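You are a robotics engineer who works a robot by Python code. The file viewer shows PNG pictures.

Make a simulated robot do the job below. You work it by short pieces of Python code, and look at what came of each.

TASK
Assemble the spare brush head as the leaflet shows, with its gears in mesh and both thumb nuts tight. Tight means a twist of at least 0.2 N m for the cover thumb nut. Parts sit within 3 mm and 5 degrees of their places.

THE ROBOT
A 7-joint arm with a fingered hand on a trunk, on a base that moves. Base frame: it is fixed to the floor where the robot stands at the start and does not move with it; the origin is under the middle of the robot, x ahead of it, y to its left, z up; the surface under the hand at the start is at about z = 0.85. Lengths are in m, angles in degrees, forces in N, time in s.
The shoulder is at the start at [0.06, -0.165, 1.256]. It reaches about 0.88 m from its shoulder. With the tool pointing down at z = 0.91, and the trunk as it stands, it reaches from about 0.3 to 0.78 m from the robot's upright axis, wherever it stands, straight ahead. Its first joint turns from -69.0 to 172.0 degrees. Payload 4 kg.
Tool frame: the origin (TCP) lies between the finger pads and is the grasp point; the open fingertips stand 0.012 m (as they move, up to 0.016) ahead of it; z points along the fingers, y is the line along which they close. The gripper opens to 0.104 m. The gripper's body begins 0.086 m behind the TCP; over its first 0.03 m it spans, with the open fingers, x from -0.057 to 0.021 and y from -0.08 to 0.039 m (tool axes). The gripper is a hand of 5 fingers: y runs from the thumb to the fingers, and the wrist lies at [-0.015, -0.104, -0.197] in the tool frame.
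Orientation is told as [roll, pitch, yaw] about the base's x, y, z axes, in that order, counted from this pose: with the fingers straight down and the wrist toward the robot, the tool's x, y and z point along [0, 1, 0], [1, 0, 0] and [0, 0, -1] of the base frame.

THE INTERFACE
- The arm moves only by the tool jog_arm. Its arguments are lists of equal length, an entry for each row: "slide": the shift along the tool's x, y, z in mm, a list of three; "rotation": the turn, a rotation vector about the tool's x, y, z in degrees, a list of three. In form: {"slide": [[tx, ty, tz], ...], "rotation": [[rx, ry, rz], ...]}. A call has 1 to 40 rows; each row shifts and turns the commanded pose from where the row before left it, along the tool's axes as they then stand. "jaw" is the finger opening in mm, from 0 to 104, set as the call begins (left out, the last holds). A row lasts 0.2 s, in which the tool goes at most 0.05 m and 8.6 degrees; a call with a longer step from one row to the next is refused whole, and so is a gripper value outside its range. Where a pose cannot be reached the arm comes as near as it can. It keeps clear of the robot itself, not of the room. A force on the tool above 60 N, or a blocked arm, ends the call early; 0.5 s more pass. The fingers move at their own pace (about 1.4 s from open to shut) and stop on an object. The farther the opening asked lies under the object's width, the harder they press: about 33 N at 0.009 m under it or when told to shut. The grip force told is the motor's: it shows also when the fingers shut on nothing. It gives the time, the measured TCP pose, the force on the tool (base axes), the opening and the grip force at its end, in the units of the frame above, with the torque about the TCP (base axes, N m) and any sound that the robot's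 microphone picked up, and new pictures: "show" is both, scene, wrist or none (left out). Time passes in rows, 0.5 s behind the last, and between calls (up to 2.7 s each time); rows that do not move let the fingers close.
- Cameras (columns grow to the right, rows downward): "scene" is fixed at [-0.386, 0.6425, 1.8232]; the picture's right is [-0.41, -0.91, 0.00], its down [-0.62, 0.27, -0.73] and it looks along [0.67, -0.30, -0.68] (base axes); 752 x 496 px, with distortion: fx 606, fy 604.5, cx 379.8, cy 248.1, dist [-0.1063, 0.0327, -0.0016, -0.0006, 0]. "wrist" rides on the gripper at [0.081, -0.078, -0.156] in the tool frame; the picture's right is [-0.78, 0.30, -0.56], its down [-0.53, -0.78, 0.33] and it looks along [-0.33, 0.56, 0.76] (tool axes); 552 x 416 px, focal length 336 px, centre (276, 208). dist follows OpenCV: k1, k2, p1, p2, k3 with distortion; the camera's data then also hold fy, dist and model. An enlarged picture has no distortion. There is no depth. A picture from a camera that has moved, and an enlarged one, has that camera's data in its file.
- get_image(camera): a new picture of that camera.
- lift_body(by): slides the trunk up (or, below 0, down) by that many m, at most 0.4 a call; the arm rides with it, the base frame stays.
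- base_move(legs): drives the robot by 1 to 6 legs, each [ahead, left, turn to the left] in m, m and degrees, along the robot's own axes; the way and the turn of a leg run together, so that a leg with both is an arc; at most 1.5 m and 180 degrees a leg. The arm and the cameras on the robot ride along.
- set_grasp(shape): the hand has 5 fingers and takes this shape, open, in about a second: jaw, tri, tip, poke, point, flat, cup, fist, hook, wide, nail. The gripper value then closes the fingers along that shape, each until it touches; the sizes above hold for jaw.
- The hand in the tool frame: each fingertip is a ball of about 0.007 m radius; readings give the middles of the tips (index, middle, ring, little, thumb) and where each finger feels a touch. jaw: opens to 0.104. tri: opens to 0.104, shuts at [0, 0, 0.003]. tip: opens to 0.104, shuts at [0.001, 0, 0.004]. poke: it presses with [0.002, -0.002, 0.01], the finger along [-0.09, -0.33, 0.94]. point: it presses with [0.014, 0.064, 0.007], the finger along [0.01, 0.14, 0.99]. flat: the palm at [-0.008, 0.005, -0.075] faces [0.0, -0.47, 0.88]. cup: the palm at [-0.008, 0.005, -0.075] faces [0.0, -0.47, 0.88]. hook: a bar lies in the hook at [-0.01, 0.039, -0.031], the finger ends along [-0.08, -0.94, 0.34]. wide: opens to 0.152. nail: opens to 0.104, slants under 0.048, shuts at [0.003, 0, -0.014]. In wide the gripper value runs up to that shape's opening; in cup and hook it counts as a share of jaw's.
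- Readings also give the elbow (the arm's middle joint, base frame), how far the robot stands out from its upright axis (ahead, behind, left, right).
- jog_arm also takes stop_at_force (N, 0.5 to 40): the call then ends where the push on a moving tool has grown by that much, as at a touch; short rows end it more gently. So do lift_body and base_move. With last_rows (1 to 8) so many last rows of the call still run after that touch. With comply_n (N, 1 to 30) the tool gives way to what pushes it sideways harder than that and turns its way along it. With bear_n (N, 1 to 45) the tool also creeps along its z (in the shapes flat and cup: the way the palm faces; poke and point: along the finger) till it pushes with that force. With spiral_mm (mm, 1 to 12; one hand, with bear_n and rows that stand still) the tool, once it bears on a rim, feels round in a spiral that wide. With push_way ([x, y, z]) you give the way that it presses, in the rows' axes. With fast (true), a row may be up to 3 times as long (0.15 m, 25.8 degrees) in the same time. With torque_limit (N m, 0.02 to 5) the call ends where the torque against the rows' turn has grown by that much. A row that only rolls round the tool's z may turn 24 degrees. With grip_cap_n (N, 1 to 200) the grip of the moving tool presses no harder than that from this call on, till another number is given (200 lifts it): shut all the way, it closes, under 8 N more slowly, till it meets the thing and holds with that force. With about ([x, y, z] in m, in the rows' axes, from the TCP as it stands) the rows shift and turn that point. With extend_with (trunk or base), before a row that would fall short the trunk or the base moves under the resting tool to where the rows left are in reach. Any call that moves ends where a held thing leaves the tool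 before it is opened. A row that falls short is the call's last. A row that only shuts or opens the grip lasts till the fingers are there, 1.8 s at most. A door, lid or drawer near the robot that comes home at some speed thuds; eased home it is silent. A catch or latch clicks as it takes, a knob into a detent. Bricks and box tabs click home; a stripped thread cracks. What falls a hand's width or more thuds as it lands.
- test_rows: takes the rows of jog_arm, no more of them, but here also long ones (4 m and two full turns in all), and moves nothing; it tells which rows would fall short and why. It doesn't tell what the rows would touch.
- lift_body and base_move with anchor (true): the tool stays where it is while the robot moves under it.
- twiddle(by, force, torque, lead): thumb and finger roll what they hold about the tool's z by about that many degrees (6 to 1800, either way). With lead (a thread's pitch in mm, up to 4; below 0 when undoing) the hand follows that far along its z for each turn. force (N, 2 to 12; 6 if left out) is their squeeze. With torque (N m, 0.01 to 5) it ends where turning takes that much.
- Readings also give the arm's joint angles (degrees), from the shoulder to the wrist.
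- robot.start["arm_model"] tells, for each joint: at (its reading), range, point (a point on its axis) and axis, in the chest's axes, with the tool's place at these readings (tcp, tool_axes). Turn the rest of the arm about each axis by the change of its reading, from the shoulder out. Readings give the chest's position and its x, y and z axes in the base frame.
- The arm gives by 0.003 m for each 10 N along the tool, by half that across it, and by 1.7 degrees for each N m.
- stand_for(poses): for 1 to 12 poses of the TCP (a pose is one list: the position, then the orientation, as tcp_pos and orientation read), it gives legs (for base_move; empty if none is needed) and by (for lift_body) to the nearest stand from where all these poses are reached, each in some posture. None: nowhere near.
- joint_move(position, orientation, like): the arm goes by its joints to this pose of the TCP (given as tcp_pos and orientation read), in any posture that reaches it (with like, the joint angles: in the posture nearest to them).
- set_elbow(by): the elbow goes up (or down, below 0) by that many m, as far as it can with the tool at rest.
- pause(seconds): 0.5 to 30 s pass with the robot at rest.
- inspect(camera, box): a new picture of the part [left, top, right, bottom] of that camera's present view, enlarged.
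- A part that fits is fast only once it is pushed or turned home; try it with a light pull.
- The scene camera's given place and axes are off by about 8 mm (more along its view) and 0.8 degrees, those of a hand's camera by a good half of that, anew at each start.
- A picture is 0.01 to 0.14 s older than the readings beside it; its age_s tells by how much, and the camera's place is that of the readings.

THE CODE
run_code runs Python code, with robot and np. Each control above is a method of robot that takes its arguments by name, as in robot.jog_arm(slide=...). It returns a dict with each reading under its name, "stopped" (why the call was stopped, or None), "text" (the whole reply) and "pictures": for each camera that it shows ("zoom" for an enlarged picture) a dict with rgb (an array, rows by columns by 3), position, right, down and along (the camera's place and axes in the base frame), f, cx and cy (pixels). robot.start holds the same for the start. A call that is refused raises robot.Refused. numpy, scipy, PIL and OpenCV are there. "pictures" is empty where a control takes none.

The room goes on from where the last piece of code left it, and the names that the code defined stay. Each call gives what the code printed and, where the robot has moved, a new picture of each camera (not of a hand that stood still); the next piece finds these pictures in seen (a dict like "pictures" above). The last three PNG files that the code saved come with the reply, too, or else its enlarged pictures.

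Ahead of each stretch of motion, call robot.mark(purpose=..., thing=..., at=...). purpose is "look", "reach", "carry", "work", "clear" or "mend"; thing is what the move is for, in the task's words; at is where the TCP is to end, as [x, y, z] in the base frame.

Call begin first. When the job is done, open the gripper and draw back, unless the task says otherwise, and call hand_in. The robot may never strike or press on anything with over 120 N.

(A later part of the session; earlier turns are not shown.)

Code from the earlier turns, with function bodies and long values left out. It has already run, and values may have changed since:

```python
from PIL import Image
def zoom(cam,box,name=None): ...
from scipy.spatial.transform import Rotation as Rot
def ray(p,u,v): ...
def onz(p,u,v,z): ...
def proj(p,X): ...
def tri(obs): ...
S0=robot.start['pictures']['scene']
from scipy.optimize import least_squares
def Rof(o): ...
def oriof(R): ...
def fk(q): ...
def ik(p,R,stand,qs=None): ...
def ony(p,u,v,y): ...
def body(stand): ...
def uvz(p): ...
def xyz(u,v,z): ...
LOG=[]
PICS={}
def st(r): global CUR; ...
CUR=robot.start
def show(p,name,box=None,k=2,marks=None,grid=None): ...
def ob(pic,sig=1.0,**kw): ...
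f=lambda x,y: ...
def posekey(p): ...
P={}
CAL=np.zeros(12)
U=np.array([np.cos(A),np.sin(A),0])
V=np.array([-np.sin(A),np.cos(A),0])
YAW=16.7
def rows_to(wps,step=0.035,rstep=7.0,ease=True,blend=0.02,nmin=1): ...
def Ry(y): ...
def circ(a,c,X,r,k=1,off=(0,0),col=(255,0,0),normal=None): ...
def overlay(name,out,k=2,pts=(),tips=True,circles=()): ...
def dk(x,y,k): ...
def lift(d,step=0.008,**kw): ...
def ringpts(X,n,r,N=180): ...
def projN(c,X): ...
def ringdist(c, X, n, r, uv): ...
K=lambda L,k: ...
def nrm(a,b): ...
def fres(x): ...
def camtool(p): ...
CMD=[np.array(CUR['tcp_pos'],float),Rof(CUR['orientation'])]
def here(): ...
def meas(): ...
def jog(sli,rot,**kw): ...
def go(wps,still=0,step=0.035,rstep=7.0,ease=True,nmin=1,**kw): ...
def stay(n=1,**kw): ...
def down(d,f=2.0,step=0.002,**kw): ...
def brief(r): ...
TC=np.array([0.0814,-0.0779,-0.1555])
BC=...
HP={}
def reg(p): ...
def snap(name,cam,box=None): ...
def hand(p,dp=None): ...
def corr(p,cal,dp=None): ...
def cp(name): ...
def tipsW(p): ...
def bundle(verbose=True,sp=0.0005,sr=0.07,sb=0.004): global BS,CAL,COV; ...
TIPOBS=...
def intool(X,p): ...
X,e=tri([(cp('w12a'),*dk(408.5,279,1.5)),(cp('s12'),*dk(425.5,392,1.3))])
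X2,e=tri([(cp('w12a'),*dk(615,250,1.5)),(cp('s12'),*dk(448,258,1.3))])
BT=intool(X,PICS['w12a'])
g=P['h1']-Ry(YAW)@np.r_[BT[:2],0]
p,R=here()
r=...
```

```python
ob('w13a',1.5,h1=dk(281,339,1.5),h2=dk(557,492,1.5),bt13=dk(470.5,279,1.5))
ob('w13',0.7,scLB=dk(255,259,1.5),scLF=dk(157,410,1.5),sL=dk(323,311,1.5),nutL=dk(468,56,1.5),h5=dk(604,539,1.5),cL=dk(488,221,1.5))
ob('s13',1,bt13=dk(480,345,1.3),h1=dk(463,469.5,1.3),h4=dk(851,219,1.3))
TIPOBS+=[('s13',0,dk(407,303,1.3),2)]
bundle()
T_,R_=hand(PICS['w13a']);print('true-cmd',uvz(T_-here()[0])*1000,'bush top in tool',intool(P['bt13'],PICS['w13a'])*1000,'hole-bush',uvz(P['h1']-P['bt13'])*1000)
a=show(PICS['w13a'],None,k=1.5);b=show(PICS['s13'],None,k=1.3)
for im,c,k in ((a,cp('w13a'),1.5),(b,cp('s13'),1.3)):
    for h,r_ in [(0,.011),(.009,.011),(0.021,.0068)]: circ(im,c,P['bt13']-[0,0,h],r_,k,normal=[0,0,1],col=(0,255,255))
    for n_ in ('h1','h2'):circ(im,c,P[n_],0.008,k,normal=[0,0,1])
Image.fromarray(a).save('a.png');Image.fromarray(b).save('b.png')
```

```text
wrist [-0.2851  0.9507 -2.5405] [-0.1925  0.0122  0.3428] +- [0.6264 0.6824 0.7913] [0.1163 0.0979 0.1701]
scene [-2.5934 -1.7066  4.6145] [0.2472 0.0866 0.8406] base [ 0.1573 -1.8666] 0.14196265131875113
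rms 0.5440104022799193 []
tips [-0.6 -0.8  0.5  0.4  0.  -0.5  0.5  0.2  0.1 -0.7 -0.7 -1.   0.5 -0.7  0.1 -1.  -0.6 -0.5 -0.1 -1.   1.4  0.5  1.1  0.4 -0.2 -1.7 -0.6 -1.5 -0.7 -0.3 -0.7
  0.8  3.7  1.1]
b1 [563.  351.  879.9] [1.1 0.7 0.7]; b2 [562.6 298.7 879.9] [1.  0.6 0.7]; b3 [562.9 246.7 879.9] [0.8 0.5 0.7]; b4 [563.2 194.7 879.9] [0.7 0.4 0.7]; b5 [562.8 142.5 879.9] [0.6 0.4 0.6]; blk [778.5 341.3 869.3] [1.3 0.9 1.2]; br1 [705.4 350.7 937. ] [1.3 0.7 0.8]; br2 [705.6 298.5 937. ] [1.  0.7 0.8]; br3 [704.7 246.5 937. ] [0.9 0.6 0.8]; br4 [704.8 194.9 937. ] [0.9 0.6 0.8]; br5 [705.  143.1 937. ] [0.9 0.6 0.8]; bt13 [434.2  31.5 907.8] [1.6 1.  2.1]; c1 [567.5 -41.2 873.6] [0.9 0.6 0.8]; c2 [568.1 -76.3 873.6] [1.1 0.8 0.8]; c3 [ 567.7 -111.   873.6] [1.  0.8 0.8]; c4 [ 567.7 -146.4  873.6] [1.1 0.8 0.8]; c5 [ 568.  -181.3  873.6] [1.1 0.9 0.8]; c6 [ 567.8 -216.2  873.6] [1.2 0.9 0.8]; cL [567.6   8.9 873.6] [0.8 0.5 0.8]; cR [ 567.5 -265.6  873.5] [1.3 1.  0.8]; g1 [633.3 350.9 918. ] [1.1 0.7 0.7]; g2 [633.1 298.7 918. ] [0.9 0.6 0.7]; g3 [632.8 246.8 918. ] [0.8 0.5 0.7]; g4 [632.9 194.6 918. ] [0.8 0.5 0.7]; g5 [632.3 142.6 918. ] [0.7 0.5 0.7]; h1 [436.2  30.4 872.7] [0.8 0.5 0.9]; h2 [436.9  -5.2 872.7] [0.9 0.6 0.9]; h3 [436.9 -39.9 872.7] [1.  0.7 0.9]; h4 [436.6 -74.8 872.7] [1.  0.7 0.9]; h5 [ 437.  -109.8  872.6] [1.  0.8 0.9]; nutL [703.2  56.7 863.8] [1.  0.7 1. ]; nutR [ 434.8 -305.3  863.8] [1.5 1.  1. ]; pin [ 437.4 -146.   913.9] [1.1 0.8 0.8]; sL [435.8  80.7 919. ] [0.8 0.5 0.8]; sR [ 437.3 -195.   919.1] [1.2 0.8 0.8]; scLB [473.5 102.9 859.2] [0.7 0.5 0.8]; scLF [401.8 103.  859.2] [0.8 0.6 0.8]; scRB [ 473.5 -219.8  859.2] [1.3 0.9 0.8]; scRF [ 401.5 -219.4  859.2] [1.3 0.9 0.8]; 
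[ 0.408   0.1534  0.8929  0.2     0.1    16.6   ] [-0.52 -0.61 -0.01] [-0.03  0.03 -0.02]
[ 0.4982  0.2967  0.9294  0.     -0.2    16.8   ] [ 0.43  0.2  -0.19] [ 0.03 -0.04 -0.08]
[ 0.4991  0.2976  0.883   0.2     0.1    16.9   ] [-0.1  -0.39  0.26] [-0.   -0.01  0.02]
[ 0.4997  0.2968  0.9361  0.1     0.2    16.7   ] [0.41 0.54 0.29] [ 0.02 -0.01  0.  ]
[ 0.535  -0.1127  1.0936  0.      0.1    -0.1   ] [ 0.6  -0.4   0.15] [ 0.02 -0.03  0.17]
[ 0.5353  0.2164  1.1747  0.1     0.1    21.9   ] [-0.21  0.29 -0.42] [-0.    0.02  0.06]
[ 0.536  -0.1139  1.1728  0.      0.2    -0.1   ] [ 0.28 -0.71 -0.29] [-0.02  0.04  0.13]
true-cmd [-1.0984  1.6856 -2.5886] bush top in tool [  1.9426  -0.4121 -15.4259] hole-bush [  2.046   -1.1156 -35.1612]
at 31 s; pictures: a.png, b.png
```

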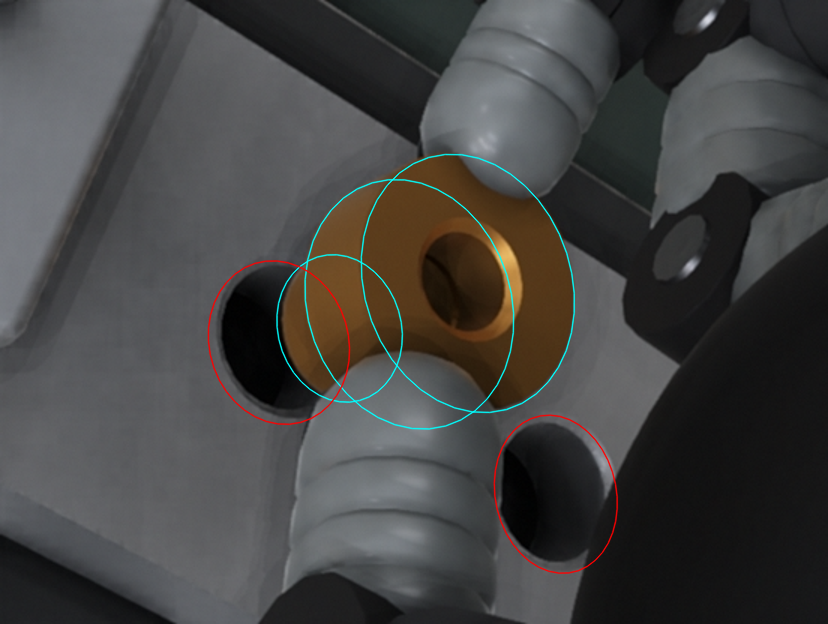

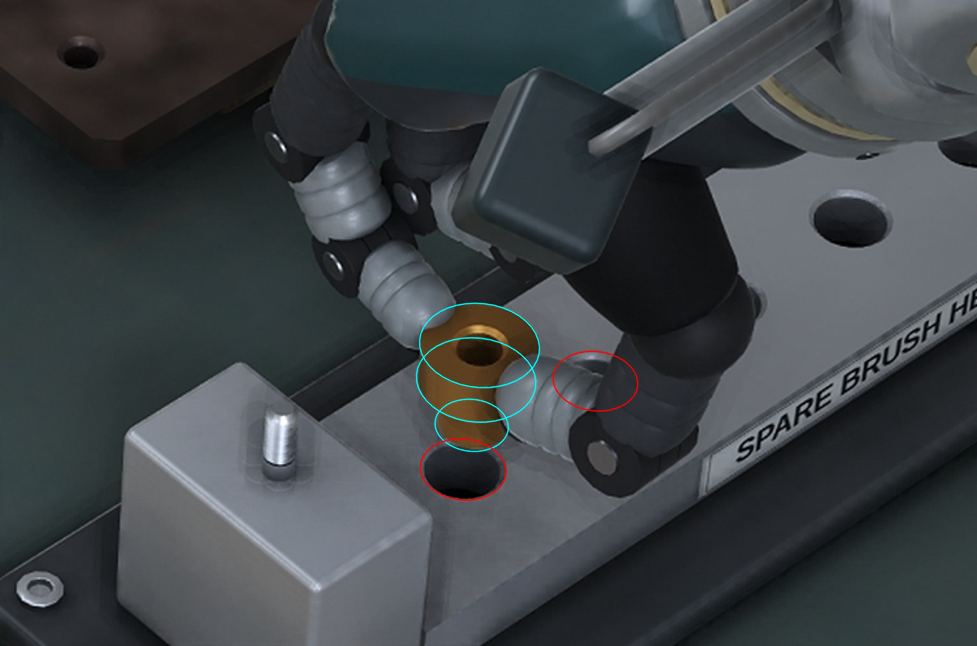

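```python
p,R=here();q=p+0.0019*U-0.001*V
robot.mark(purpose='carry',thing='first bushing',at=list(q-[0,0,0.027]))
r=go([(q-[0,0,0.008],R),(q-[0,0,0.030],R)],step=0.003,ease=False,stop_at_force=3)
snap('w14a','wrist',[215,220,335,320]);snap('s14','scene',[415,245,475,300])
overlay('w14a','b.png',1.5,pts=list(P),tips=False);overlay('s14','c.png',1.3,pts=list(P),tips=False,circles=[(P['h1']+[0,0,0.009],0.011),(P['h1'],0.011)])
```

```text
t 34.0 uvz [438.   28.3 866.1] ori [0.2, 0.0, 16.6] F [2.1, -1.0, 0.2] T [0.02, 0.01, 0.05] w 0.0164 ff 5.2 stop stopped in row 11: the force on the tool changed by as much as was asked; the commanded pose now lies on the row's line, as far along as the tool got
   | touch: [[0.0014, 0.0099, -0.0121], -, -, -, [0.0023, -0.01, -0.0148]]
   cmd [437.5737  26.876  866.1012] read-cmd [ 0.4  1.5 -0. ] [ 0.19  0.06 -0.1 ]
at 34 s; pictures: scene, wrist, b.png, c.png
```

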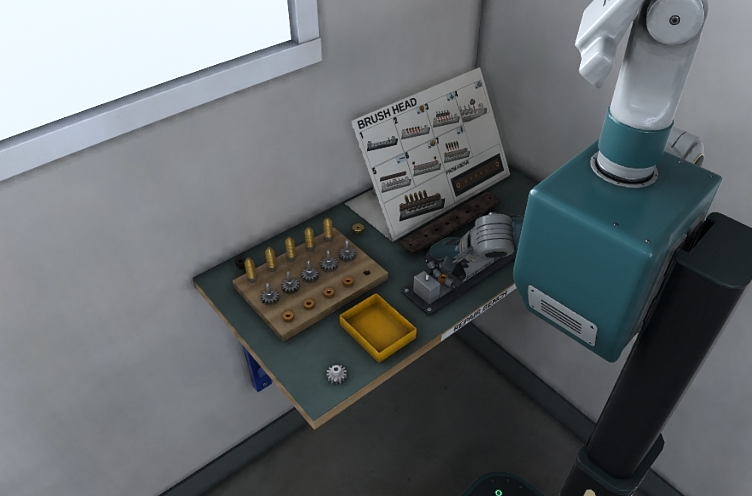

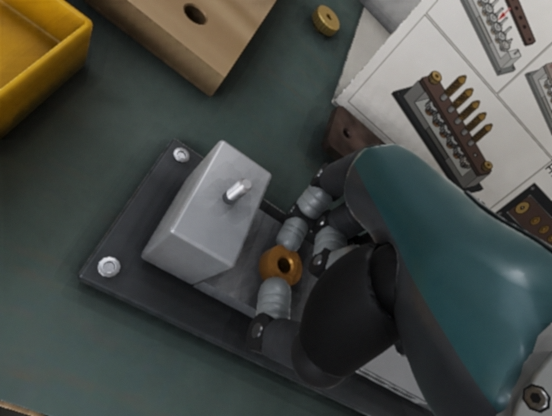

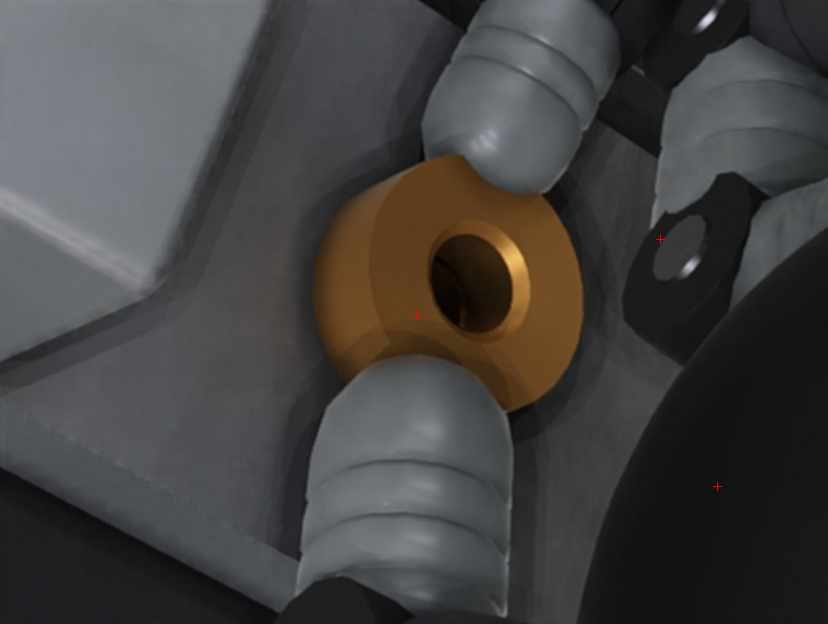

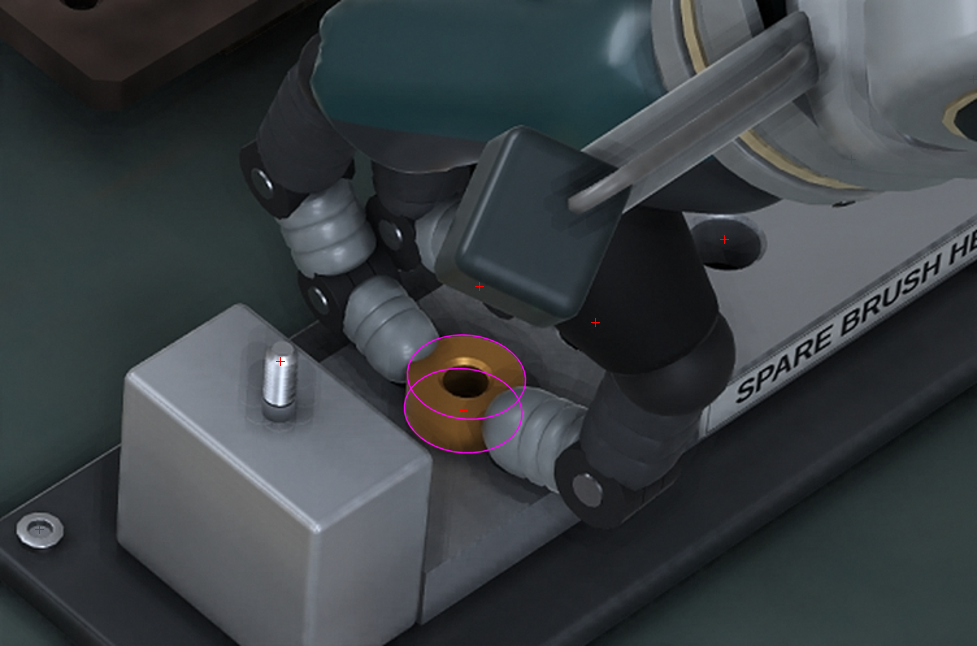

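```python
from scipy.ndimage import map_coordinates,gaussian_filter
from scipy.optimize import minimize
def ringscore(img,c,X,rings,N=72,clip=25,dl=0.00035):
    t=np.linspace(0,2*np.pi,N,endpoint=False);e=np.c_[np.cos(t),np.sin(t),0*t];s=0
    for dz,r,w in rings:
        a=projN(c,X+[0,0,dz]+e*(r-dl));b=projN(c,X+[0,0,dz]+e*(r+dl))
        d=np.sqrt(sum((map_coordinates(img[...,k],a.T[::-1],order=1,mode='nearest')-map_coordinates(img[...,k],b.T[::-1],order=1,mode='nearest'))**2 for k in range(3)))
        s+=w*np.minimum(d,clip).mean()
    return s
def fitring(name,X0,rings,rng=0.004,clip=25,dl=0.00035):
    c=cp(name);img=gaussian_filter(PICS[name]['rgb'].astype(np.float32),(0.8,0.8,0));X0=np.array(X0,float)
    gs=np.arange(-rng,rng+1e-9,0.0004)
    sc=[(ringscore(img,c,X0+[a,b,0],rings,48,clip,dl),a,b) for a in gs for b in gs];s,a,b=max(sc)
    o=minimize(lambda x:-ringscore(img,c,X0+[x[0]/1000,x[1]/1000,0],rings,144,clip,dl*0.7),[a*1000,b*1000],method='Nelder-Mead',options=dict(xatol=0.01,fatol=0.001,initial_simplex=np.array([a,b])*1000+np.array([[0,0],[.2,0],[0,.2]])))
    return X0+[o.x[0]/1000,o.x[1]/1000,0],-o.fun
def boxat(cam,X,half):
    if cam=='wrist':
        T,R=meas();B=R@BC;c=dict(position=T+R@TC,right=B[:,0],down=B[:,1],along=B[:,2],f=336.3,cx=276,cy=208);W,H=552,416
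    else: c=corr(dict(S0,cam='scene'),CAL);W,H=752,496
    u,v=proj(c,X);hx,hy=half,half*H/W
    u=np.clip(u,hx,W-hx);v=np.clip(v,hy,H-hy)
    return [int(u-hx),int(v-hy),int(u+hx),int(v+hy)]
def draw(name,items,k=1.0,pts=()):
    c=cp(name);a=show(PICS[name],None,k=k,marks=[proj(c,x) for x in pts])
    for X,rings in items:
        for dz,r,*_ in rings: circ(a,c,np.array(X)+[0,0,dz],r,k,normal=[0,0,1],col=(0,255,255))
    return a
def save(name,*ims):
    h=max(i.shape[0] for i in ims);Image.fromarray(np.hstack([np.pad(i,((0,h-i.shape[0]),(0,4),(0,0))) for i in ims])).save(name)
BUSH=[(0,0.011,1),(0,0.0052,0.7),(-0.009,0.011,0.3)];HOLE=[(0,0.0076,1),(-0.0007,0.0069,1)]
def over(X,z,tool=(0,0),yaw=YAW,off=np.zeros(3)):
    g=np.array(X)-Ry(yaw)@np.r_[tool,0]-off;return np.r_[g[:2],z]
OFFT=0.0009*U-0.0002*V     # true minus commanded at the tray
OFFH=-0.0011*U+0.0022*V    # at the housing
NM=(0.0024,-0.0003)
def leave_to(target,zc=0.935,jaw=None,up=0.03,yaw=YAW,**kw):
    p,R=here();t=np.array(target);d=t-p;d[2]=0;L=np.linalg.norm(d);d/=L;Rt=Ry(yaw)
    w=[(p+[0,0,up],R),(np.r_[(p+d*0.012)[:2],max(zc-0.006,p[2]+up)],R),(np.r_[(p+d*0.035)[:2],zc],R),(np.r_[(t-d*0.03)[:2],zc],Rt),(np.r_[(t-d*0.008)[:2],max(zc-0.008,t[2])],Rt),(t,Rt)]
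    if jaw is not None: kw['jaw']=jaw
    return go(w,step=0.03,**kw)
robot.mark(purpose='clear',thing='first bushing',at=list(here()[0]+[0,0,0.03]))
stay(1,jaw=33)
g=over(P['b4'],0.897,NM,off=OFFT)
robot.mark(purpose='reach',thing='second bushing',at=[g[0],g[1],0.866])
r=leave_to(g);print(r['fingertips'])
snap('wb','wrist',boxat('wrist',P['b4'],55))
X,s=fitring('wb',P['b4'],BUSH);T_,R_=hand(PICS['wb']);print('bush',uvz(X)*1000,s,'in tool',intool(X,PICS['wb'])*1000)
snap('sh','scene',boxat('scene',P['h2'],45))
save('a.png',draw('wb',[(X,BUSH)]),draw('sh',[(P['h1']+[0,0,0.009],BUSH),(P['h2'],HOLE)]))
```

```text
t 35.5 uvz [437.7  28.9 866.2] ori [0.2, 0.0, 16.6] F [-0.8, 0.2, 1.0] T [0.05, -0.01, 0.04] w 0.0365 ff 0.1 stop None
   | mean force: [0.4, -0.23, 0.82]
   | touch: [[0.005, 0.0229, -0.0072], -, -, -, -]
   cmd [437.5737  26.876  866.1012] read-cmd [0.1 2.1 0.1] [ 0.19  0.06 -0.1 ]
t 38.5 uvz [564.5 194.7 895.8] ori [0.1, 0.1, 16.6] F [0.1, -0.6, 0.3] T [-0.05, 0.0, 0.0] w 0.0337 ff 0.1 stop None
   cmd [562.6322 192.4704 897.    ] read-cmd [ 1.8  2.2 -1.2] [ 0.07  0.12 -0.1 ]
[[0.002, 0.0236, -0.0143], [-0.0083, -0.0042, -0.0471], [-0.0253, -0.0061, -0.0559], [-0.0376, -0.0082, -0.0625], [0.0016, -0.0236, -0.0147]]
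bush [563.3555 194.6592 879.8569] 37.356502532958984 in tool [-0.1155 -0.4638 15.6976]
at 38 s; pictures: scene, wrist, a.png
```

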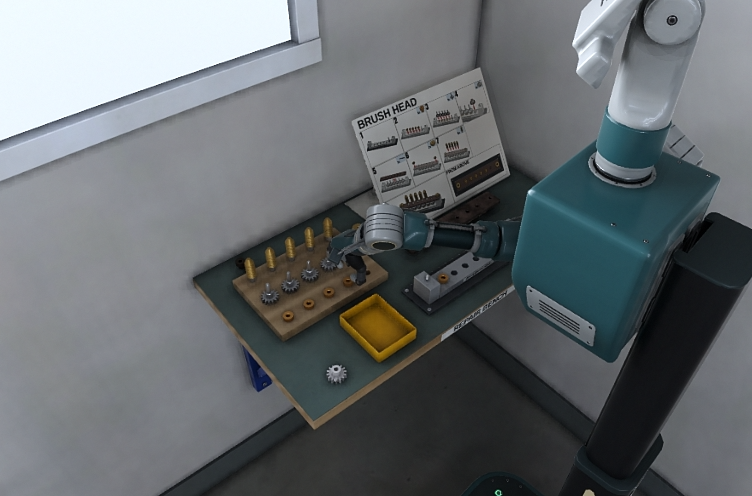

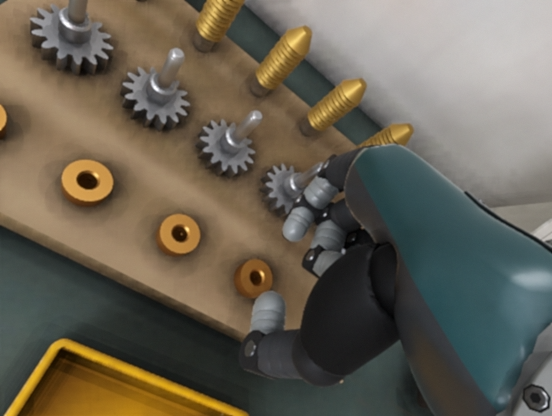

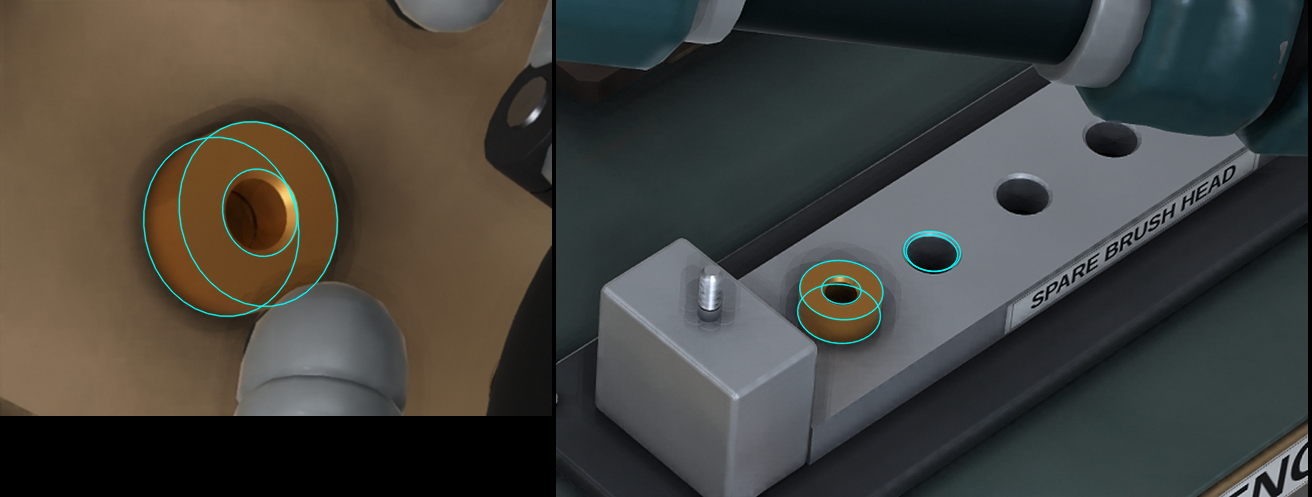

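```python
def shift_for(X,name,tool):
    """shift of the hand that brings world point X under the tool point (x, y)"""
    T,R=hand(PICS[name]);d=X-(T+R@np.r_[tool,0]);d[2]=0;return d
def pinch_low(d,zs,what,cap=5):
    p,R=here();q=p+d
    robot.mark(purpose='reach',thing=what,at=[q[0],q[1],zs])
    go([(np.r_[q[:2],zs+0.014],R),(np.r_[q[:2],zs+0.005],R)],step=0.012)
    r=down(0.010,2.5,0.002)
    assert r['stopped'] and abs(r['tcp_pos'][2]-zs)<0.003
    r=stay(2,jaw=0,grip_cap_n=cap,bear_n=3);print(r['fingertips'][0],r['fingertips'][4]);return r
def carry_to(target,zc=0.935,up=0.022,yaw=YAW):
    p,R=here();t=np.array(target);d=t-p;d[2]=0;d/=np.linalg.norm(d);Rt=Ry(yaw)
    s1,r1=rows_to([(p+[0,0,up],R)],step=0.008,ease=False)
    keep=here();CMD[0]=p+[0,0,up]
    w=[(np.r_[(p+d*0.008)[:2],max(zc-0.014,p[2]+up+0.005)],R),(np.r_[(p+d*0.035)[:2],zc],R),(np.r_[(t-d*0.025)[:2],zc],Rt),(np.r_[(t-d*0.004)[:2],max(zc-0.012,t[2])],Rt),(t,Rt)]
    s2,r2=rows_to(w,step=0.028);CMD[0]=keep[0]
    return jog(s1+s2,r1+r2)
def bush_hover(hn):
    T_,R_=meas()
    snap('wh','wrist',[215,220,335,320]);T_,R_=hand(PICS['wh'])
    Xb,sb=fitring('wh',T_+R_@[0.002,0,-0.015],BUSH,0.003);Xh,sh=fitring('wh',P[hn],HOLE)
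    snap('sh','scene',boxat('scene',P[hn]+[0,0,0.02],30))
    d=Xh-Xb;d[2]=0
    print('held in tool',intool(Xb,PICS['wh'])*1000,sb,'hole',uvz(Xh)*1000,sh,'shift',uvz(d)*1000)
    save('a.png',draw('wh',[(Xb,BUSH+[(-0.020,0.0068)]),(Xh,HOLE)]),draw('sh',[(Xb+P[hn]-Xh,BUSH+[(-0.020,0.0068)]),(P[hn],HOLE)]))
    return d
r=pinch_low(shift_for(X,'wb',NM),0.8655,'second bushing')
assert 0.0145<r['gripper_width']<0.0185
OFFH=-0.0008*U+0.0028*V
g=over(P['h2'],0.897,(0.002,0),off=OFFH)
robot.mark(purpose='carry',thing='second bushing',at=[g[0],g[1],0.866])
r=carry_to(g)
d=bush_hover('h2')
```

```text
t 39.6 uvz [562.4 191.3 871.2] ori [0.2, 0.1, 16.6] F [0.2, 0.2, -0.1] T [0.02, 0.01, 0.02] w 0.0337 ff 0.2 stop None
   cmd [562.4129 190.0038 870.5   ] read-cmd [-0.   1.3  0.7] [ 0.16  0.15 -0.1 ]
t 41.1 uvz [563.  190.6 866.4] ori [0.2, 0.0, 16.6] F [-0.3, 0.5, 1.2] T [0.01, -0.04, 0.02] w 0.0328 ff 0.2 stop stopped in row 5: the force on the tool changed by as much as was asked; the commanded pose now lies on the row's line, as far along as the tool got
   | touch: [[0.0061, 0.0202, -0.0068], -, -, -, -]
   cmd [562.4129 190.0038 866.4   ] read-cmd [ 0.6  0.5 -0. ] [ 0.19  0.06 -0.1 ]
t 43.1 uvz [563.2 190.  864.3] ori [0.2, 0.0, 16.6] F [-0.1, 0.0, 3.5] T [0.04, 0.01, 0.0] w 0.0165 ff 5.0 stop None
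   | mean force: [0.79, -0.19, 2.34]
   | touch: [[0.0032, 0.0126, -0.0106], -, -, -, [0.0027, -0.0104, -0.014]]
   cmd [562.4129 190.0038 864.3   ] read-cmd [ 0.8 -0.   0. ] [ 0.19  0.06 -0.1 ]
[0.0037, 0.0151, -0.0141] [0.0034, -0.016, -0.0149]
t 45.8 uvz [497.5  89.  933.3] ori [0.0, 0.2, 16.6] F [-0.6, 0.3, 0.0] T [-0.03, -0.03, 0.01] w 0.004 ff 0.0 stop stopped in row 12: the held thing left the tool; the commanded pose is now the measured one
   cmd [499.1798  88.5426 935.    ] read-cmd [-1.7  0.5 -1.7] [-0.06  0.19 -0.1 ]
held in tool [  0.3428   1.1272 -15.004 ] 13.191598892211914 hole [448.912    0.1823 872.6552] 2.8970561027526855 shift [-49.9843 -88.5871   0.    ]
at 46 s; pictures: scene, wrist, a.png
```

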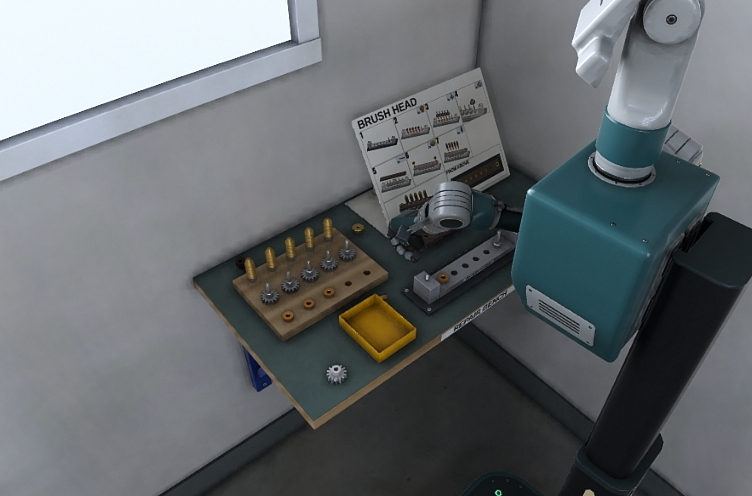

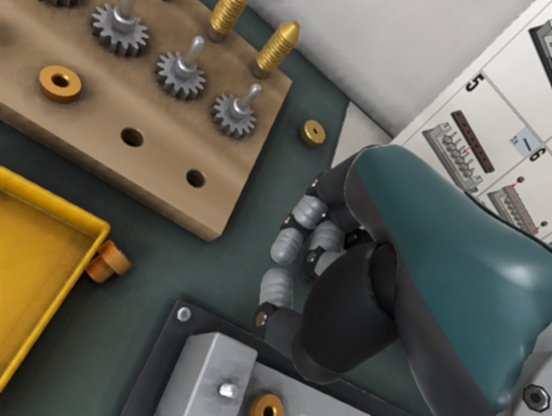

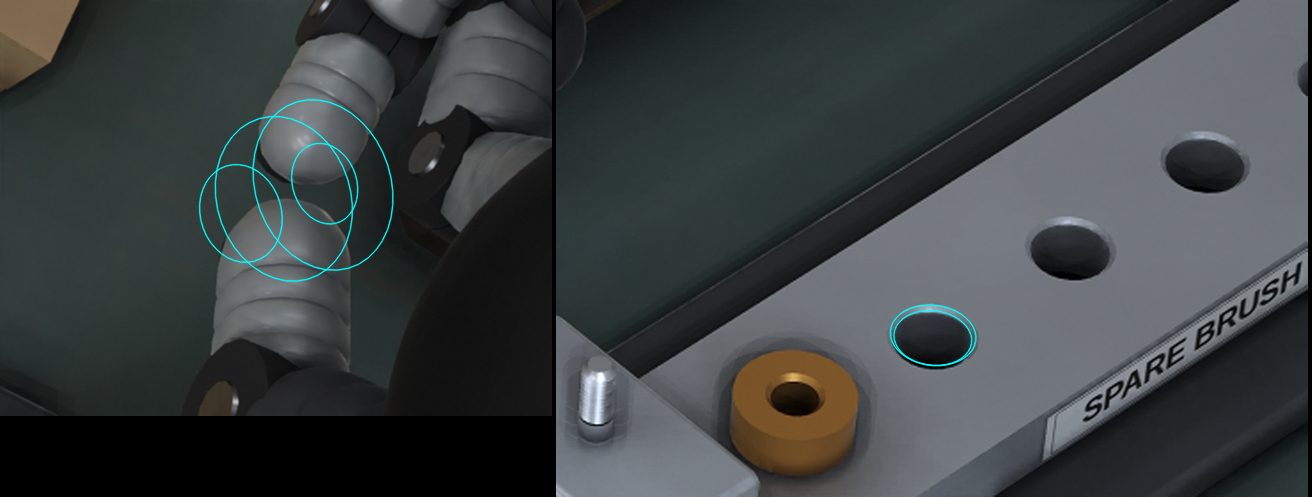

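```python
snap('wd','wrist',[55,220,165,303]);snap('sd','scene',[360,280,420,325]);snap('wd0','wrist')
show(PICS['wd'],'a.png',k=1.5);show(PICS['sd'],'b.png',k=1.3)
print(LOG[-1]['text'])
```

```text
clock: 45.8
tcp_pos: [0.4509, 0.2282, 0.9333]
orientation: [0.0, 0.2, 16.6]
wrist_force: [-0.6, 0.3, 0.0]
torque: [-0.03, -0.03, 0.01]
gripper_width: 0.004
finger_force: 0.0
shape: nail
fingertips: [[0.0031, 0.0075, -0.0131], [-0.0088, -0.0041, -0.0478], [-0.0251, -0.0069, -0.0545], [-0.037, -0.0074, -0.0616], [0.002, -0.0108, -0.0151]]
joint angles: [14.4, 26.7, -40.8, 119.0, 1.6, -87.2, 51.4]
elbow: [0.2496, -0.1066, 1.04]
joints allow a turn about the tool's z of: [70.0, -240.0]
trunk travel left (down, up): [-0.832, 0.078]
robot x, y, heading: [-0.0052, 0.1248, 22.1]
stands out: [0.515, 0.24, 0.24, 0.383]
chest position: [0.0007, 0.1217, 1.3384]
chest axes: [[0.9276, 0.3737, -0.0028], [-0.3737, 0.9276, 0.0006], [0.0028, 0.0005, 1.0]]
stopped in row 12: the held thing left the tool; the commanded pose is now the measured one
at 46 s; pictures: a.png, b.png
```

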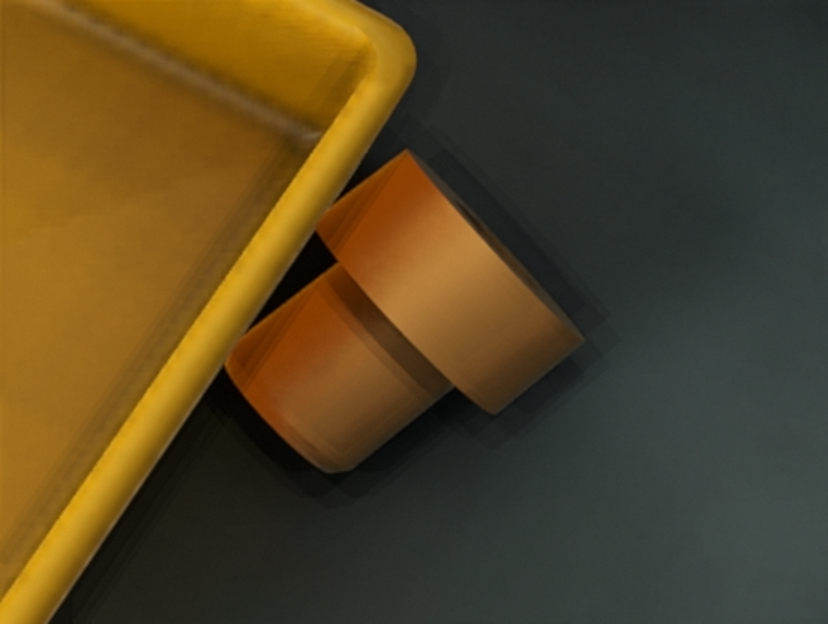

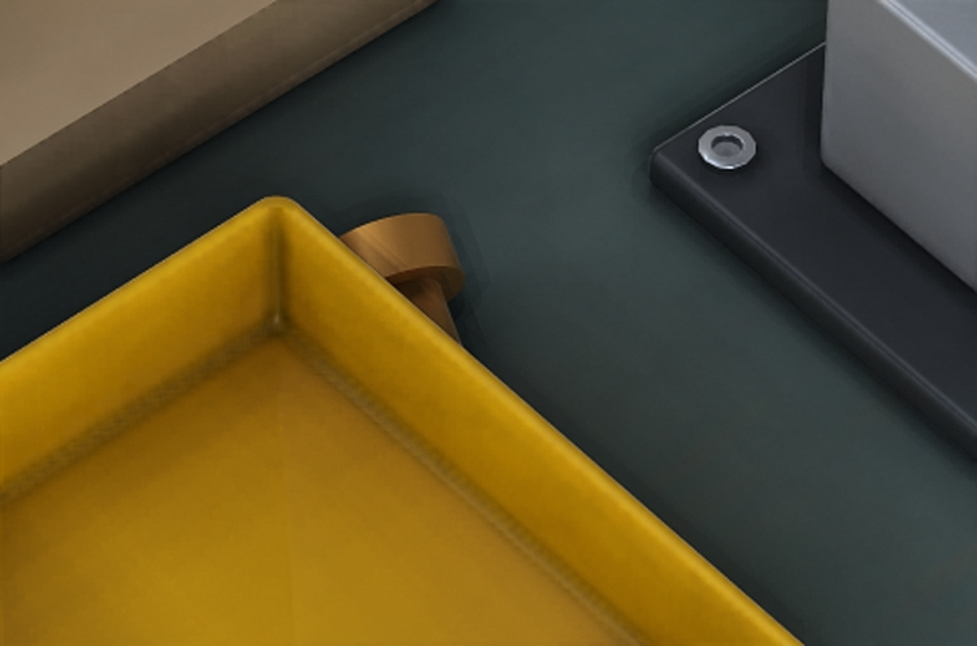

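```python
CMD[0]=HP[posekey(PICS['wd'])][0].copy()
cw,cs=cp('wd'),cp('sd')
for z in (0.862,0.866,0.870):
    a,b=onz(cw,*dk(408,150,1.5),z),onz(cw,*dk(585,339,1.5),z);print(z,np.linalg.norm(a-b))
X,e=tri([(cw,*dk(385,45,1.5)),(cs,*dk(275,203,1.3))]);print('box corner',uvz(X)*1000,e)
X,e=tri([(cp('wd0'),184,314.5),(cs,*dk(727,146,1.3))]);print('screw',uvz(X)*1000,e)
ZT=0.8535
Ftop=onz(cw,*dk(496.5,244.5,1.5),ZT+0.0133);Fund=onz(cw,*dk(405,323,1.5),ZT+0.0104);Send=onz(cw,*dk(281,421,1.5),ZT+0.0064)
for q in (Ftop,Fund,Send):print(uvz(q)*1000)
ax=Ftop-Send;print('len',np.linalg.norm(ax),'heading of flange',np.degrees(np.arctan2(ax[1],ax[0])))
for u,v in [(385,45),(228,330),(25,620)]: print('rim',uvz(onz(cw,*dk(u,v,1.5),0.878))*1000)
Sc=corr(dict(S0,cam='scene'),CAL)
for u,v in [(376,293),(416,329),(379,353),(339,316)]: print('box',uvz(onz(Sc,u,v,0.878))*1000)
for u,v in [(233,280),(284,334),(388,272),(333,225)]: print('tray',uvz(onz(Sc,u,v,0.871))*1000)
for u,v in [(193,279),(314,421),(450,332)]: print('table',uvz(onz(Sc,u,v,ZT))*1000)
ST=(-0.005,0.125,22.1,0.08)
def Rlean(yaw,lean):
    # lean>0: the wrist goes to the tool's +x (left) side
    return Ry(yaw)@Rot.from_rotvec([0,-np.radians(lean),0]).as_matrix()
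print(Rlean(YAW,40)[:,2]@V)
q=np.array(CUR['joint angles'])
for nm,p,R in [('axial',Fund,Ry(35)),('laid',xyz(.5,.135,.865),Ry(90)),('laid',xyz(.5,.135,.865),Ry(107)),('pick',xyz(.5,.135,.866),Rlean(YAW,40)),('pick',xyz(.5,.135,.866),Rlean(0,40)),('pick',xyz(.5,.135,.866),Rlean(YAW,30)),('place',P['h2']+[0,0,.02],Rlean(YAW,-31)),('place',P['h2']+[0,0,.02],Rlean(YAW,-41))]:
    qq,e,m=ik(p,R,ST,q);print(nm,qq.round(0),round(e,1),round(m))
```

```text
0.862 0.021702428036224422
0.866 0.02132371035265022
0.87 0.020944992669076058
box corner [494.2931 175.001  879.308 ] [np.float64(1.5030628402980613e-07), np.float64(1.5030628410887483e-07)]
screw [472.678  103.3639 860.3056] [np.float64(4.71134724580667e-05), np.float64(4.711347245810942e-05)]
[488.1503 159.2425 866.8   ]
[479.8981 161.851  863.9   ]
[469.7286 165.6108 859.9   ]
len 0.020676684335391386 heading of flange -2.370149111494535
rim [494.7432 175.0342 878.    ]
rim [470.1085 172.579  878.    ]
rim [446.9835 172.7127 878.    ]
box [496.5192 170.4911 878.    ]
box [368.0953 171.7874 878.    ]
box [369.5668 267.5691 878.    ]
box [495.4438 270.0949 878.    ]
tray [734.025  384.4596 871.    ]
tray [533.2616 381.3579 871.    ]
tray [533.6595 105.3362 871.    ]
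tray [741.7001 103.4055 871.    ]
table [812.2093 447.2992 853.5   ]
table [340.3273 445.8339 853.5   ]
table [331.3003 109.2477 853.5   ]
-0.6427876096865394
axial [ 15.  24. -50. 108.   3. -70.  43.] 0.0 36
laid [ 32.  38. -59.  96.  63. -50. -27.] 0.0 48
laid [ 38.  36. -63.  89.  78. -55. -50.] 0.0 55
pick [ 12.  -4. -43.  85. -47. -94.  30.] 0.0 19
pick [  17.  -10.  -40.   75.  -49. -103.   41.] 0.0 12
pick [ 12.   1. -44.  92. -37. -92.  34.] 0.0 23
place [-10.  62. -32. 118.  21. -27.  73.] 0.0 26
place [-15.  61. -28. 113.  40. -15.  59.] 0.0 31
at 46 s; pictures: none, as the robot has not moved
```

```python
def Rpitch(yaw,pitch): return Ry(yaw)@Rot.from_rotvec([np.radians(pitch),0,0]).as_matrix()
Rg=Rpitch(34,11);print('y axis',Rg[:,1])
M=xyz(0.4804,0.1545,0.865)
g=M-Rg@[0.001,0,0.0035]
robot.mark(purpose='mend',thing='dropped second bushing',at=list(g))
go([(g+[0,0,0.065],Rg)],step=0.025)
r=st(robot.set_grasp(shape='tip'));print(r['fingertips'])
r=go([(g+[0,0,0.036],Rg)],step=0.006,jaw=24);print(r['fingertips'],r['joint angles'])
snap('we','wrist',[170,215,320,330]);snap('se','scene',[355,262,425,325])
overlay('we','b.png',1.5,pts=[Ftop,Fund,Send]);overlay('se','c.png',1.3,pts=[Ftop,Fund,Send])
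```

```text
y axis [ 0.8138  0.5489 -0.1908]
t 47.4 uvz [481.5 152.8 934.3] ori [0.5, 10.9, 33.9] F [-0.5, 0.5, -0.3] T [0.0, 0.04, 0.01] w 0.0 ff 5.1 stop None
   cmd [481.335  153.7438 933.4357] read-cmd [ 0.2 -1.   0.9] [ 0.46  0.19 -0.19]
[[-0.0001, 0.054, 0.0038], [-0.0097, -0.0047, -0.0478], [-0.0261, -0.007, -0.0572], [-0.0363, -0.0078, -0.064], [0.0011, -0.0567, 0.0029]]
t 50.2 uvz [480.6 153.1 907.3] ori [0.6, 10.9, 33.9] F [-0.7, -0.6, -0.4] T [0.04, 0.02, 0.01] w 0.0236 ff 0.0 stop None
   cmd [481.335  153.7438 904.4357] read-cmd [-0.8 -0.7  2.9] [ 0.54  0.25 -0.21]
[[-0.0001, 0.0181, 0.0039], [-0.0091, -0.0036, -0.0469], [-0.0252, -0.0065, -0.0547], [-0.0364, -0.0077, -0.062], [0.0004, -0.0204, 0.0034]] [20.8, 20.3, -45.6, 109.2, 14.2, -87.0, 37.8]
at 50 s; pictures: scene, wrist, b.png, c.png
```

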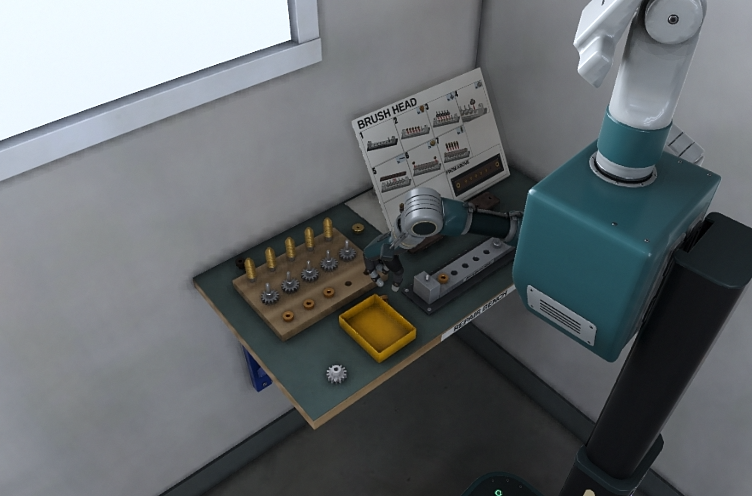

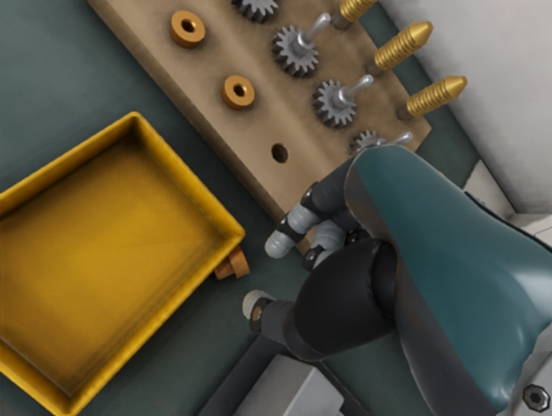

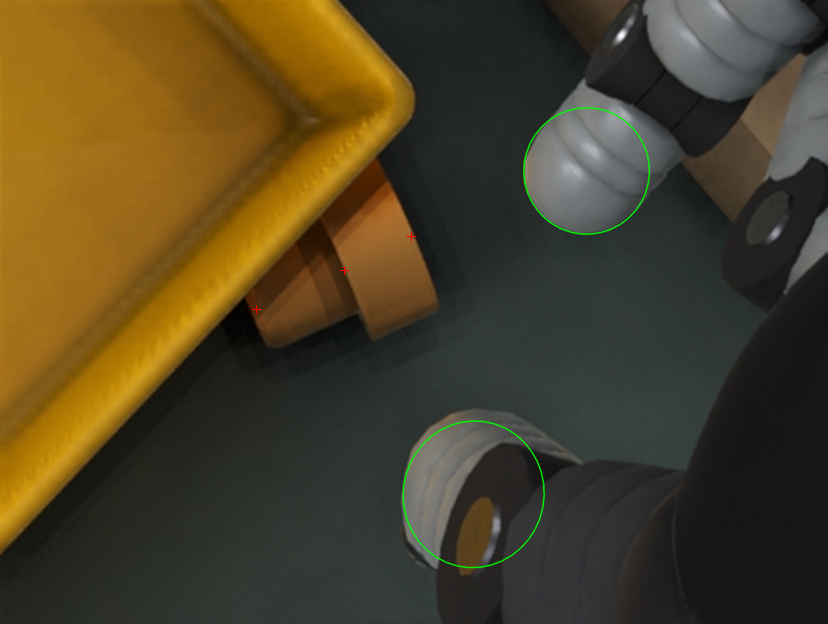

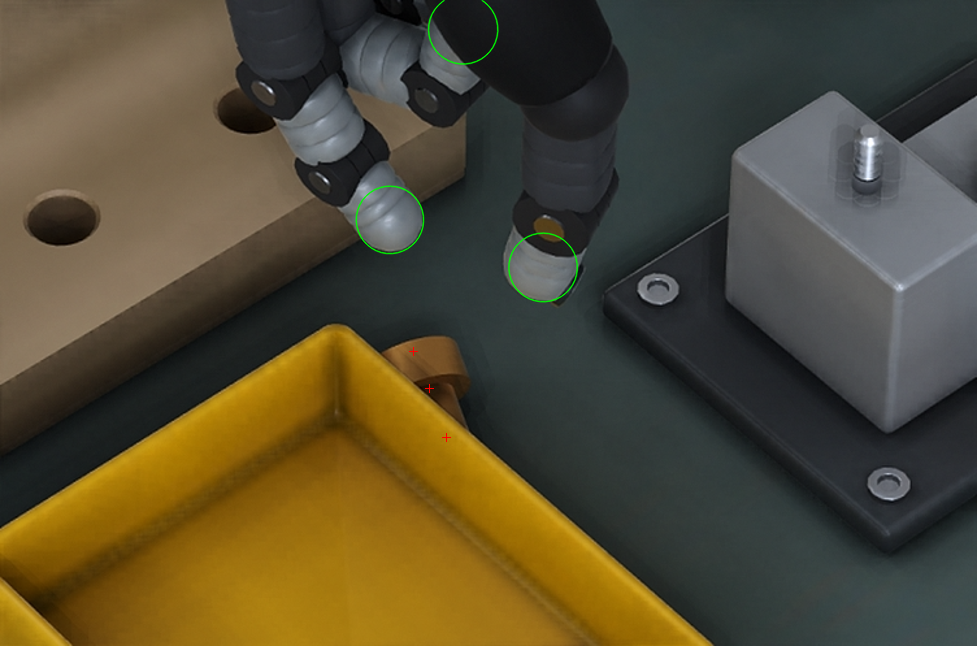

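```python
def d2ring(c,X,n,r,uv):
    pts=projN(c,ringpts(X,n,r,721));out=[];z=(X-c['position'])@c['along']
    for q in uv:
        d=np.linalg.norm(pts-q,axis=1);i=int(np.clip(d.argmin(),0,719));t=pts[i+1]-pts[i];t/=np.linalg.norm(t)+1e-12
        e=q-pts[i];out.append((e[0]*t[1]-e[1]*t[0])*z/c['f']*1000 if abs(e@t)<1.5 else d.min()*z/c['f']*1000)
    return np.array(out)
def axv(h,el): h,el=np.radians([h,el]);return np.array([np.cos(h)*np.cos(el),np.sin(h)*np.cos(el),np.sin(el)])
BR=[(0,.011),(.009,.011),(.0205,.0063)]
def fitlying(data,x0):
    def f(x):
        a=axv(x[3],x[4]);X=x[:3]/1000
        return np.r_[np.concatenate([d2ring(c,X-a*BR[i][0],a,BR[i][1],uv) for c,i,uv in data]),(x[4]-19)/5]
    s=least_squares(f,x0,diff_step=None,x_scale=1,method='lm',max_nfev=400);print('top',uvz(s.x[:3]),'head,elev',s.x[3:],'rms',s.fun.std());return s.x
def drawb(name,X,a,k):
    im=show(PICS[name],None,k=k)
    for h,r_ in BR:circ(im,cp(name),X-a*h,r_,k,normal=a,col=(0,255,255))
    return im
data=[(cp('wd'),0,K([(408,150),(470,225),(530,288),(585,339),(520,258)],1.5)),(cp('wd'),1,K([(316,231),(360,288),(430,362),(494,415)],1.5)),(cp('wd'),2,K([(226,365),(262,420),(330,472)],1.5)),
(cp('we'),0,K([(378,163),(398,203),(420,255),(438,309)],1.5)),(cp('we'),1,K([(322,218),(342,262),(373,339)],1.5)),(cp('we'),2,K([(248,300),(270,347)],1.5)),
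(cp('sd'),0,K([(350,232),(385,218),(425,212),(445,219)],1.3)),(cp('sd'),1,K([(392,275),(430,266),(458,268),(465,283)],1.3))]
x=fitlying(data,np.r_[Ftop*1000,-2.4,19]);a_=axv(*x[3:]);Ftop=x[:3]/1000
print('table from bushing',Ftop[2]-a_[2]*0.009-0.011*np.cos(np.radians(x[4])))
save('a.png',drawb('wd',Ftop,a_,1),drawb('we',Ftop,a_,1));save('b.png',drawb('sd',Ftop,a_,1))
print(uvz(hand(PICS['we'])[0]-here()[0])*1000)
```

```text
top [489.3389 159.1794 862.5723] head,elev [-3.0721 19.1206] rms 0.16143015072665406
table from bushing 0.8492311060297395
[-0.5452 -0.6128  1.5915]
at 50 s; pictures: a.png, b.png
```

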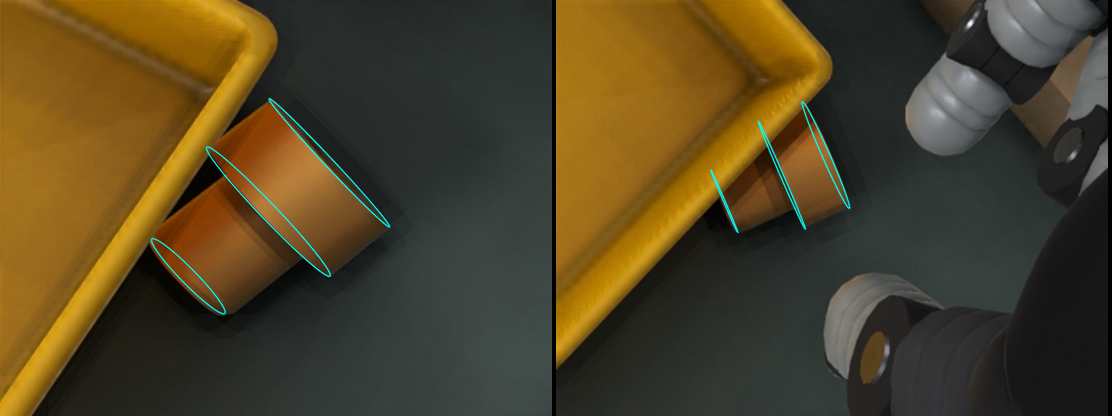

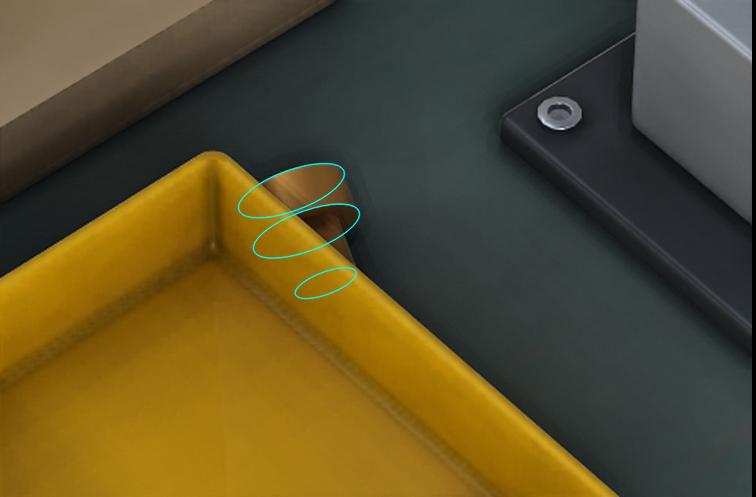

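```python
Ftop[2]=0.863
rt=np.cross(a_,[0,0,1.]);rt/=np.linalg.norm(rt)
Ic=Ftop+0.004*a_;Tc=Ftop-0.016*a_+0.0138*rt
M=(Ic+Tc)/2;dd=Ic-Tc;print(uvz(Ic)*1000,uvz(Tc)*1000,np.degrees(np.arctan2(dd[1],dd[0])),np.linalg.norm(dd))
Rg=Rpitch(33.5,-10);print(Rg[:,1])
off=hand(PICS['we'])[0]-here()[0]
g=M-Rg@[0.0002,-0.0006,0.0036]-off
robot.mark(purpose='mend',thing='dropped second bushing',at=list(g))
go([(g+[0,0,0.028],Rg)],step=0.012)
r=down(0.031,2,0.004)
snap('wf','wrist',[190,215,340,330]);snap('sf','scene',[360,272,420,322])
overlay('wf','b.png',1.5,pts=[Ic,Tc]);overlay('sf','c.png',1.3,pts=[Ic,Tc])
print([uvz(t)*1000 for t in tipsW(PICS['wf'])])
```

```text
[492.8955 157.9009 864.3102] [470.4446 151.3068 857.7591] 33.06813906579739 0.02429897117163601
[0.8212 0.5436 0.1736]
t 51.7 uvz [480.3 153.6 895.1] ori [0.2, -10.2, 33.5] F [0.6, -0.2, -1.2] T [0.0, -0.03, -0.01] w 0.0235 ff 0.0 stop None
   cmd [482.2402 155.0153 891.0927] read-cmd [-2.  -1.5  4. ] [ 0.27 -0.06  0.04]
t 54.0 uvz [481.  154.6 865.2] ori [0.2, -10.1, 33.5] F [-0.3, 0.3, 2.8] T [0.01, 0.04, 0.01] w 0.0232 ff 0.0 stop stopped in row 8: the force on the tool changed by as much as was asked; the commanded pose now lies on the row's line, as far along as the tool got
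   | touch: [-, -, -, -, [0.0035, -0.0226, 0.0121]]
   cmd [482.2402 155.0153 865.1302] read-cmd [-1.2 -0.4  0.1] [0.22 0.03 0.03]
[array([498.8683, 160.3183, 864.512 ]), array([471.7875, 142.6284, 910.5533]), array([472.4342, 125.9733, 917.6701]), array([473.3419, 114.5192, 924.609 ]), array([462.9906, 149.5435, 859.2673])]
at 54 s; pictures: scene, wrist, b.png, c.png
```

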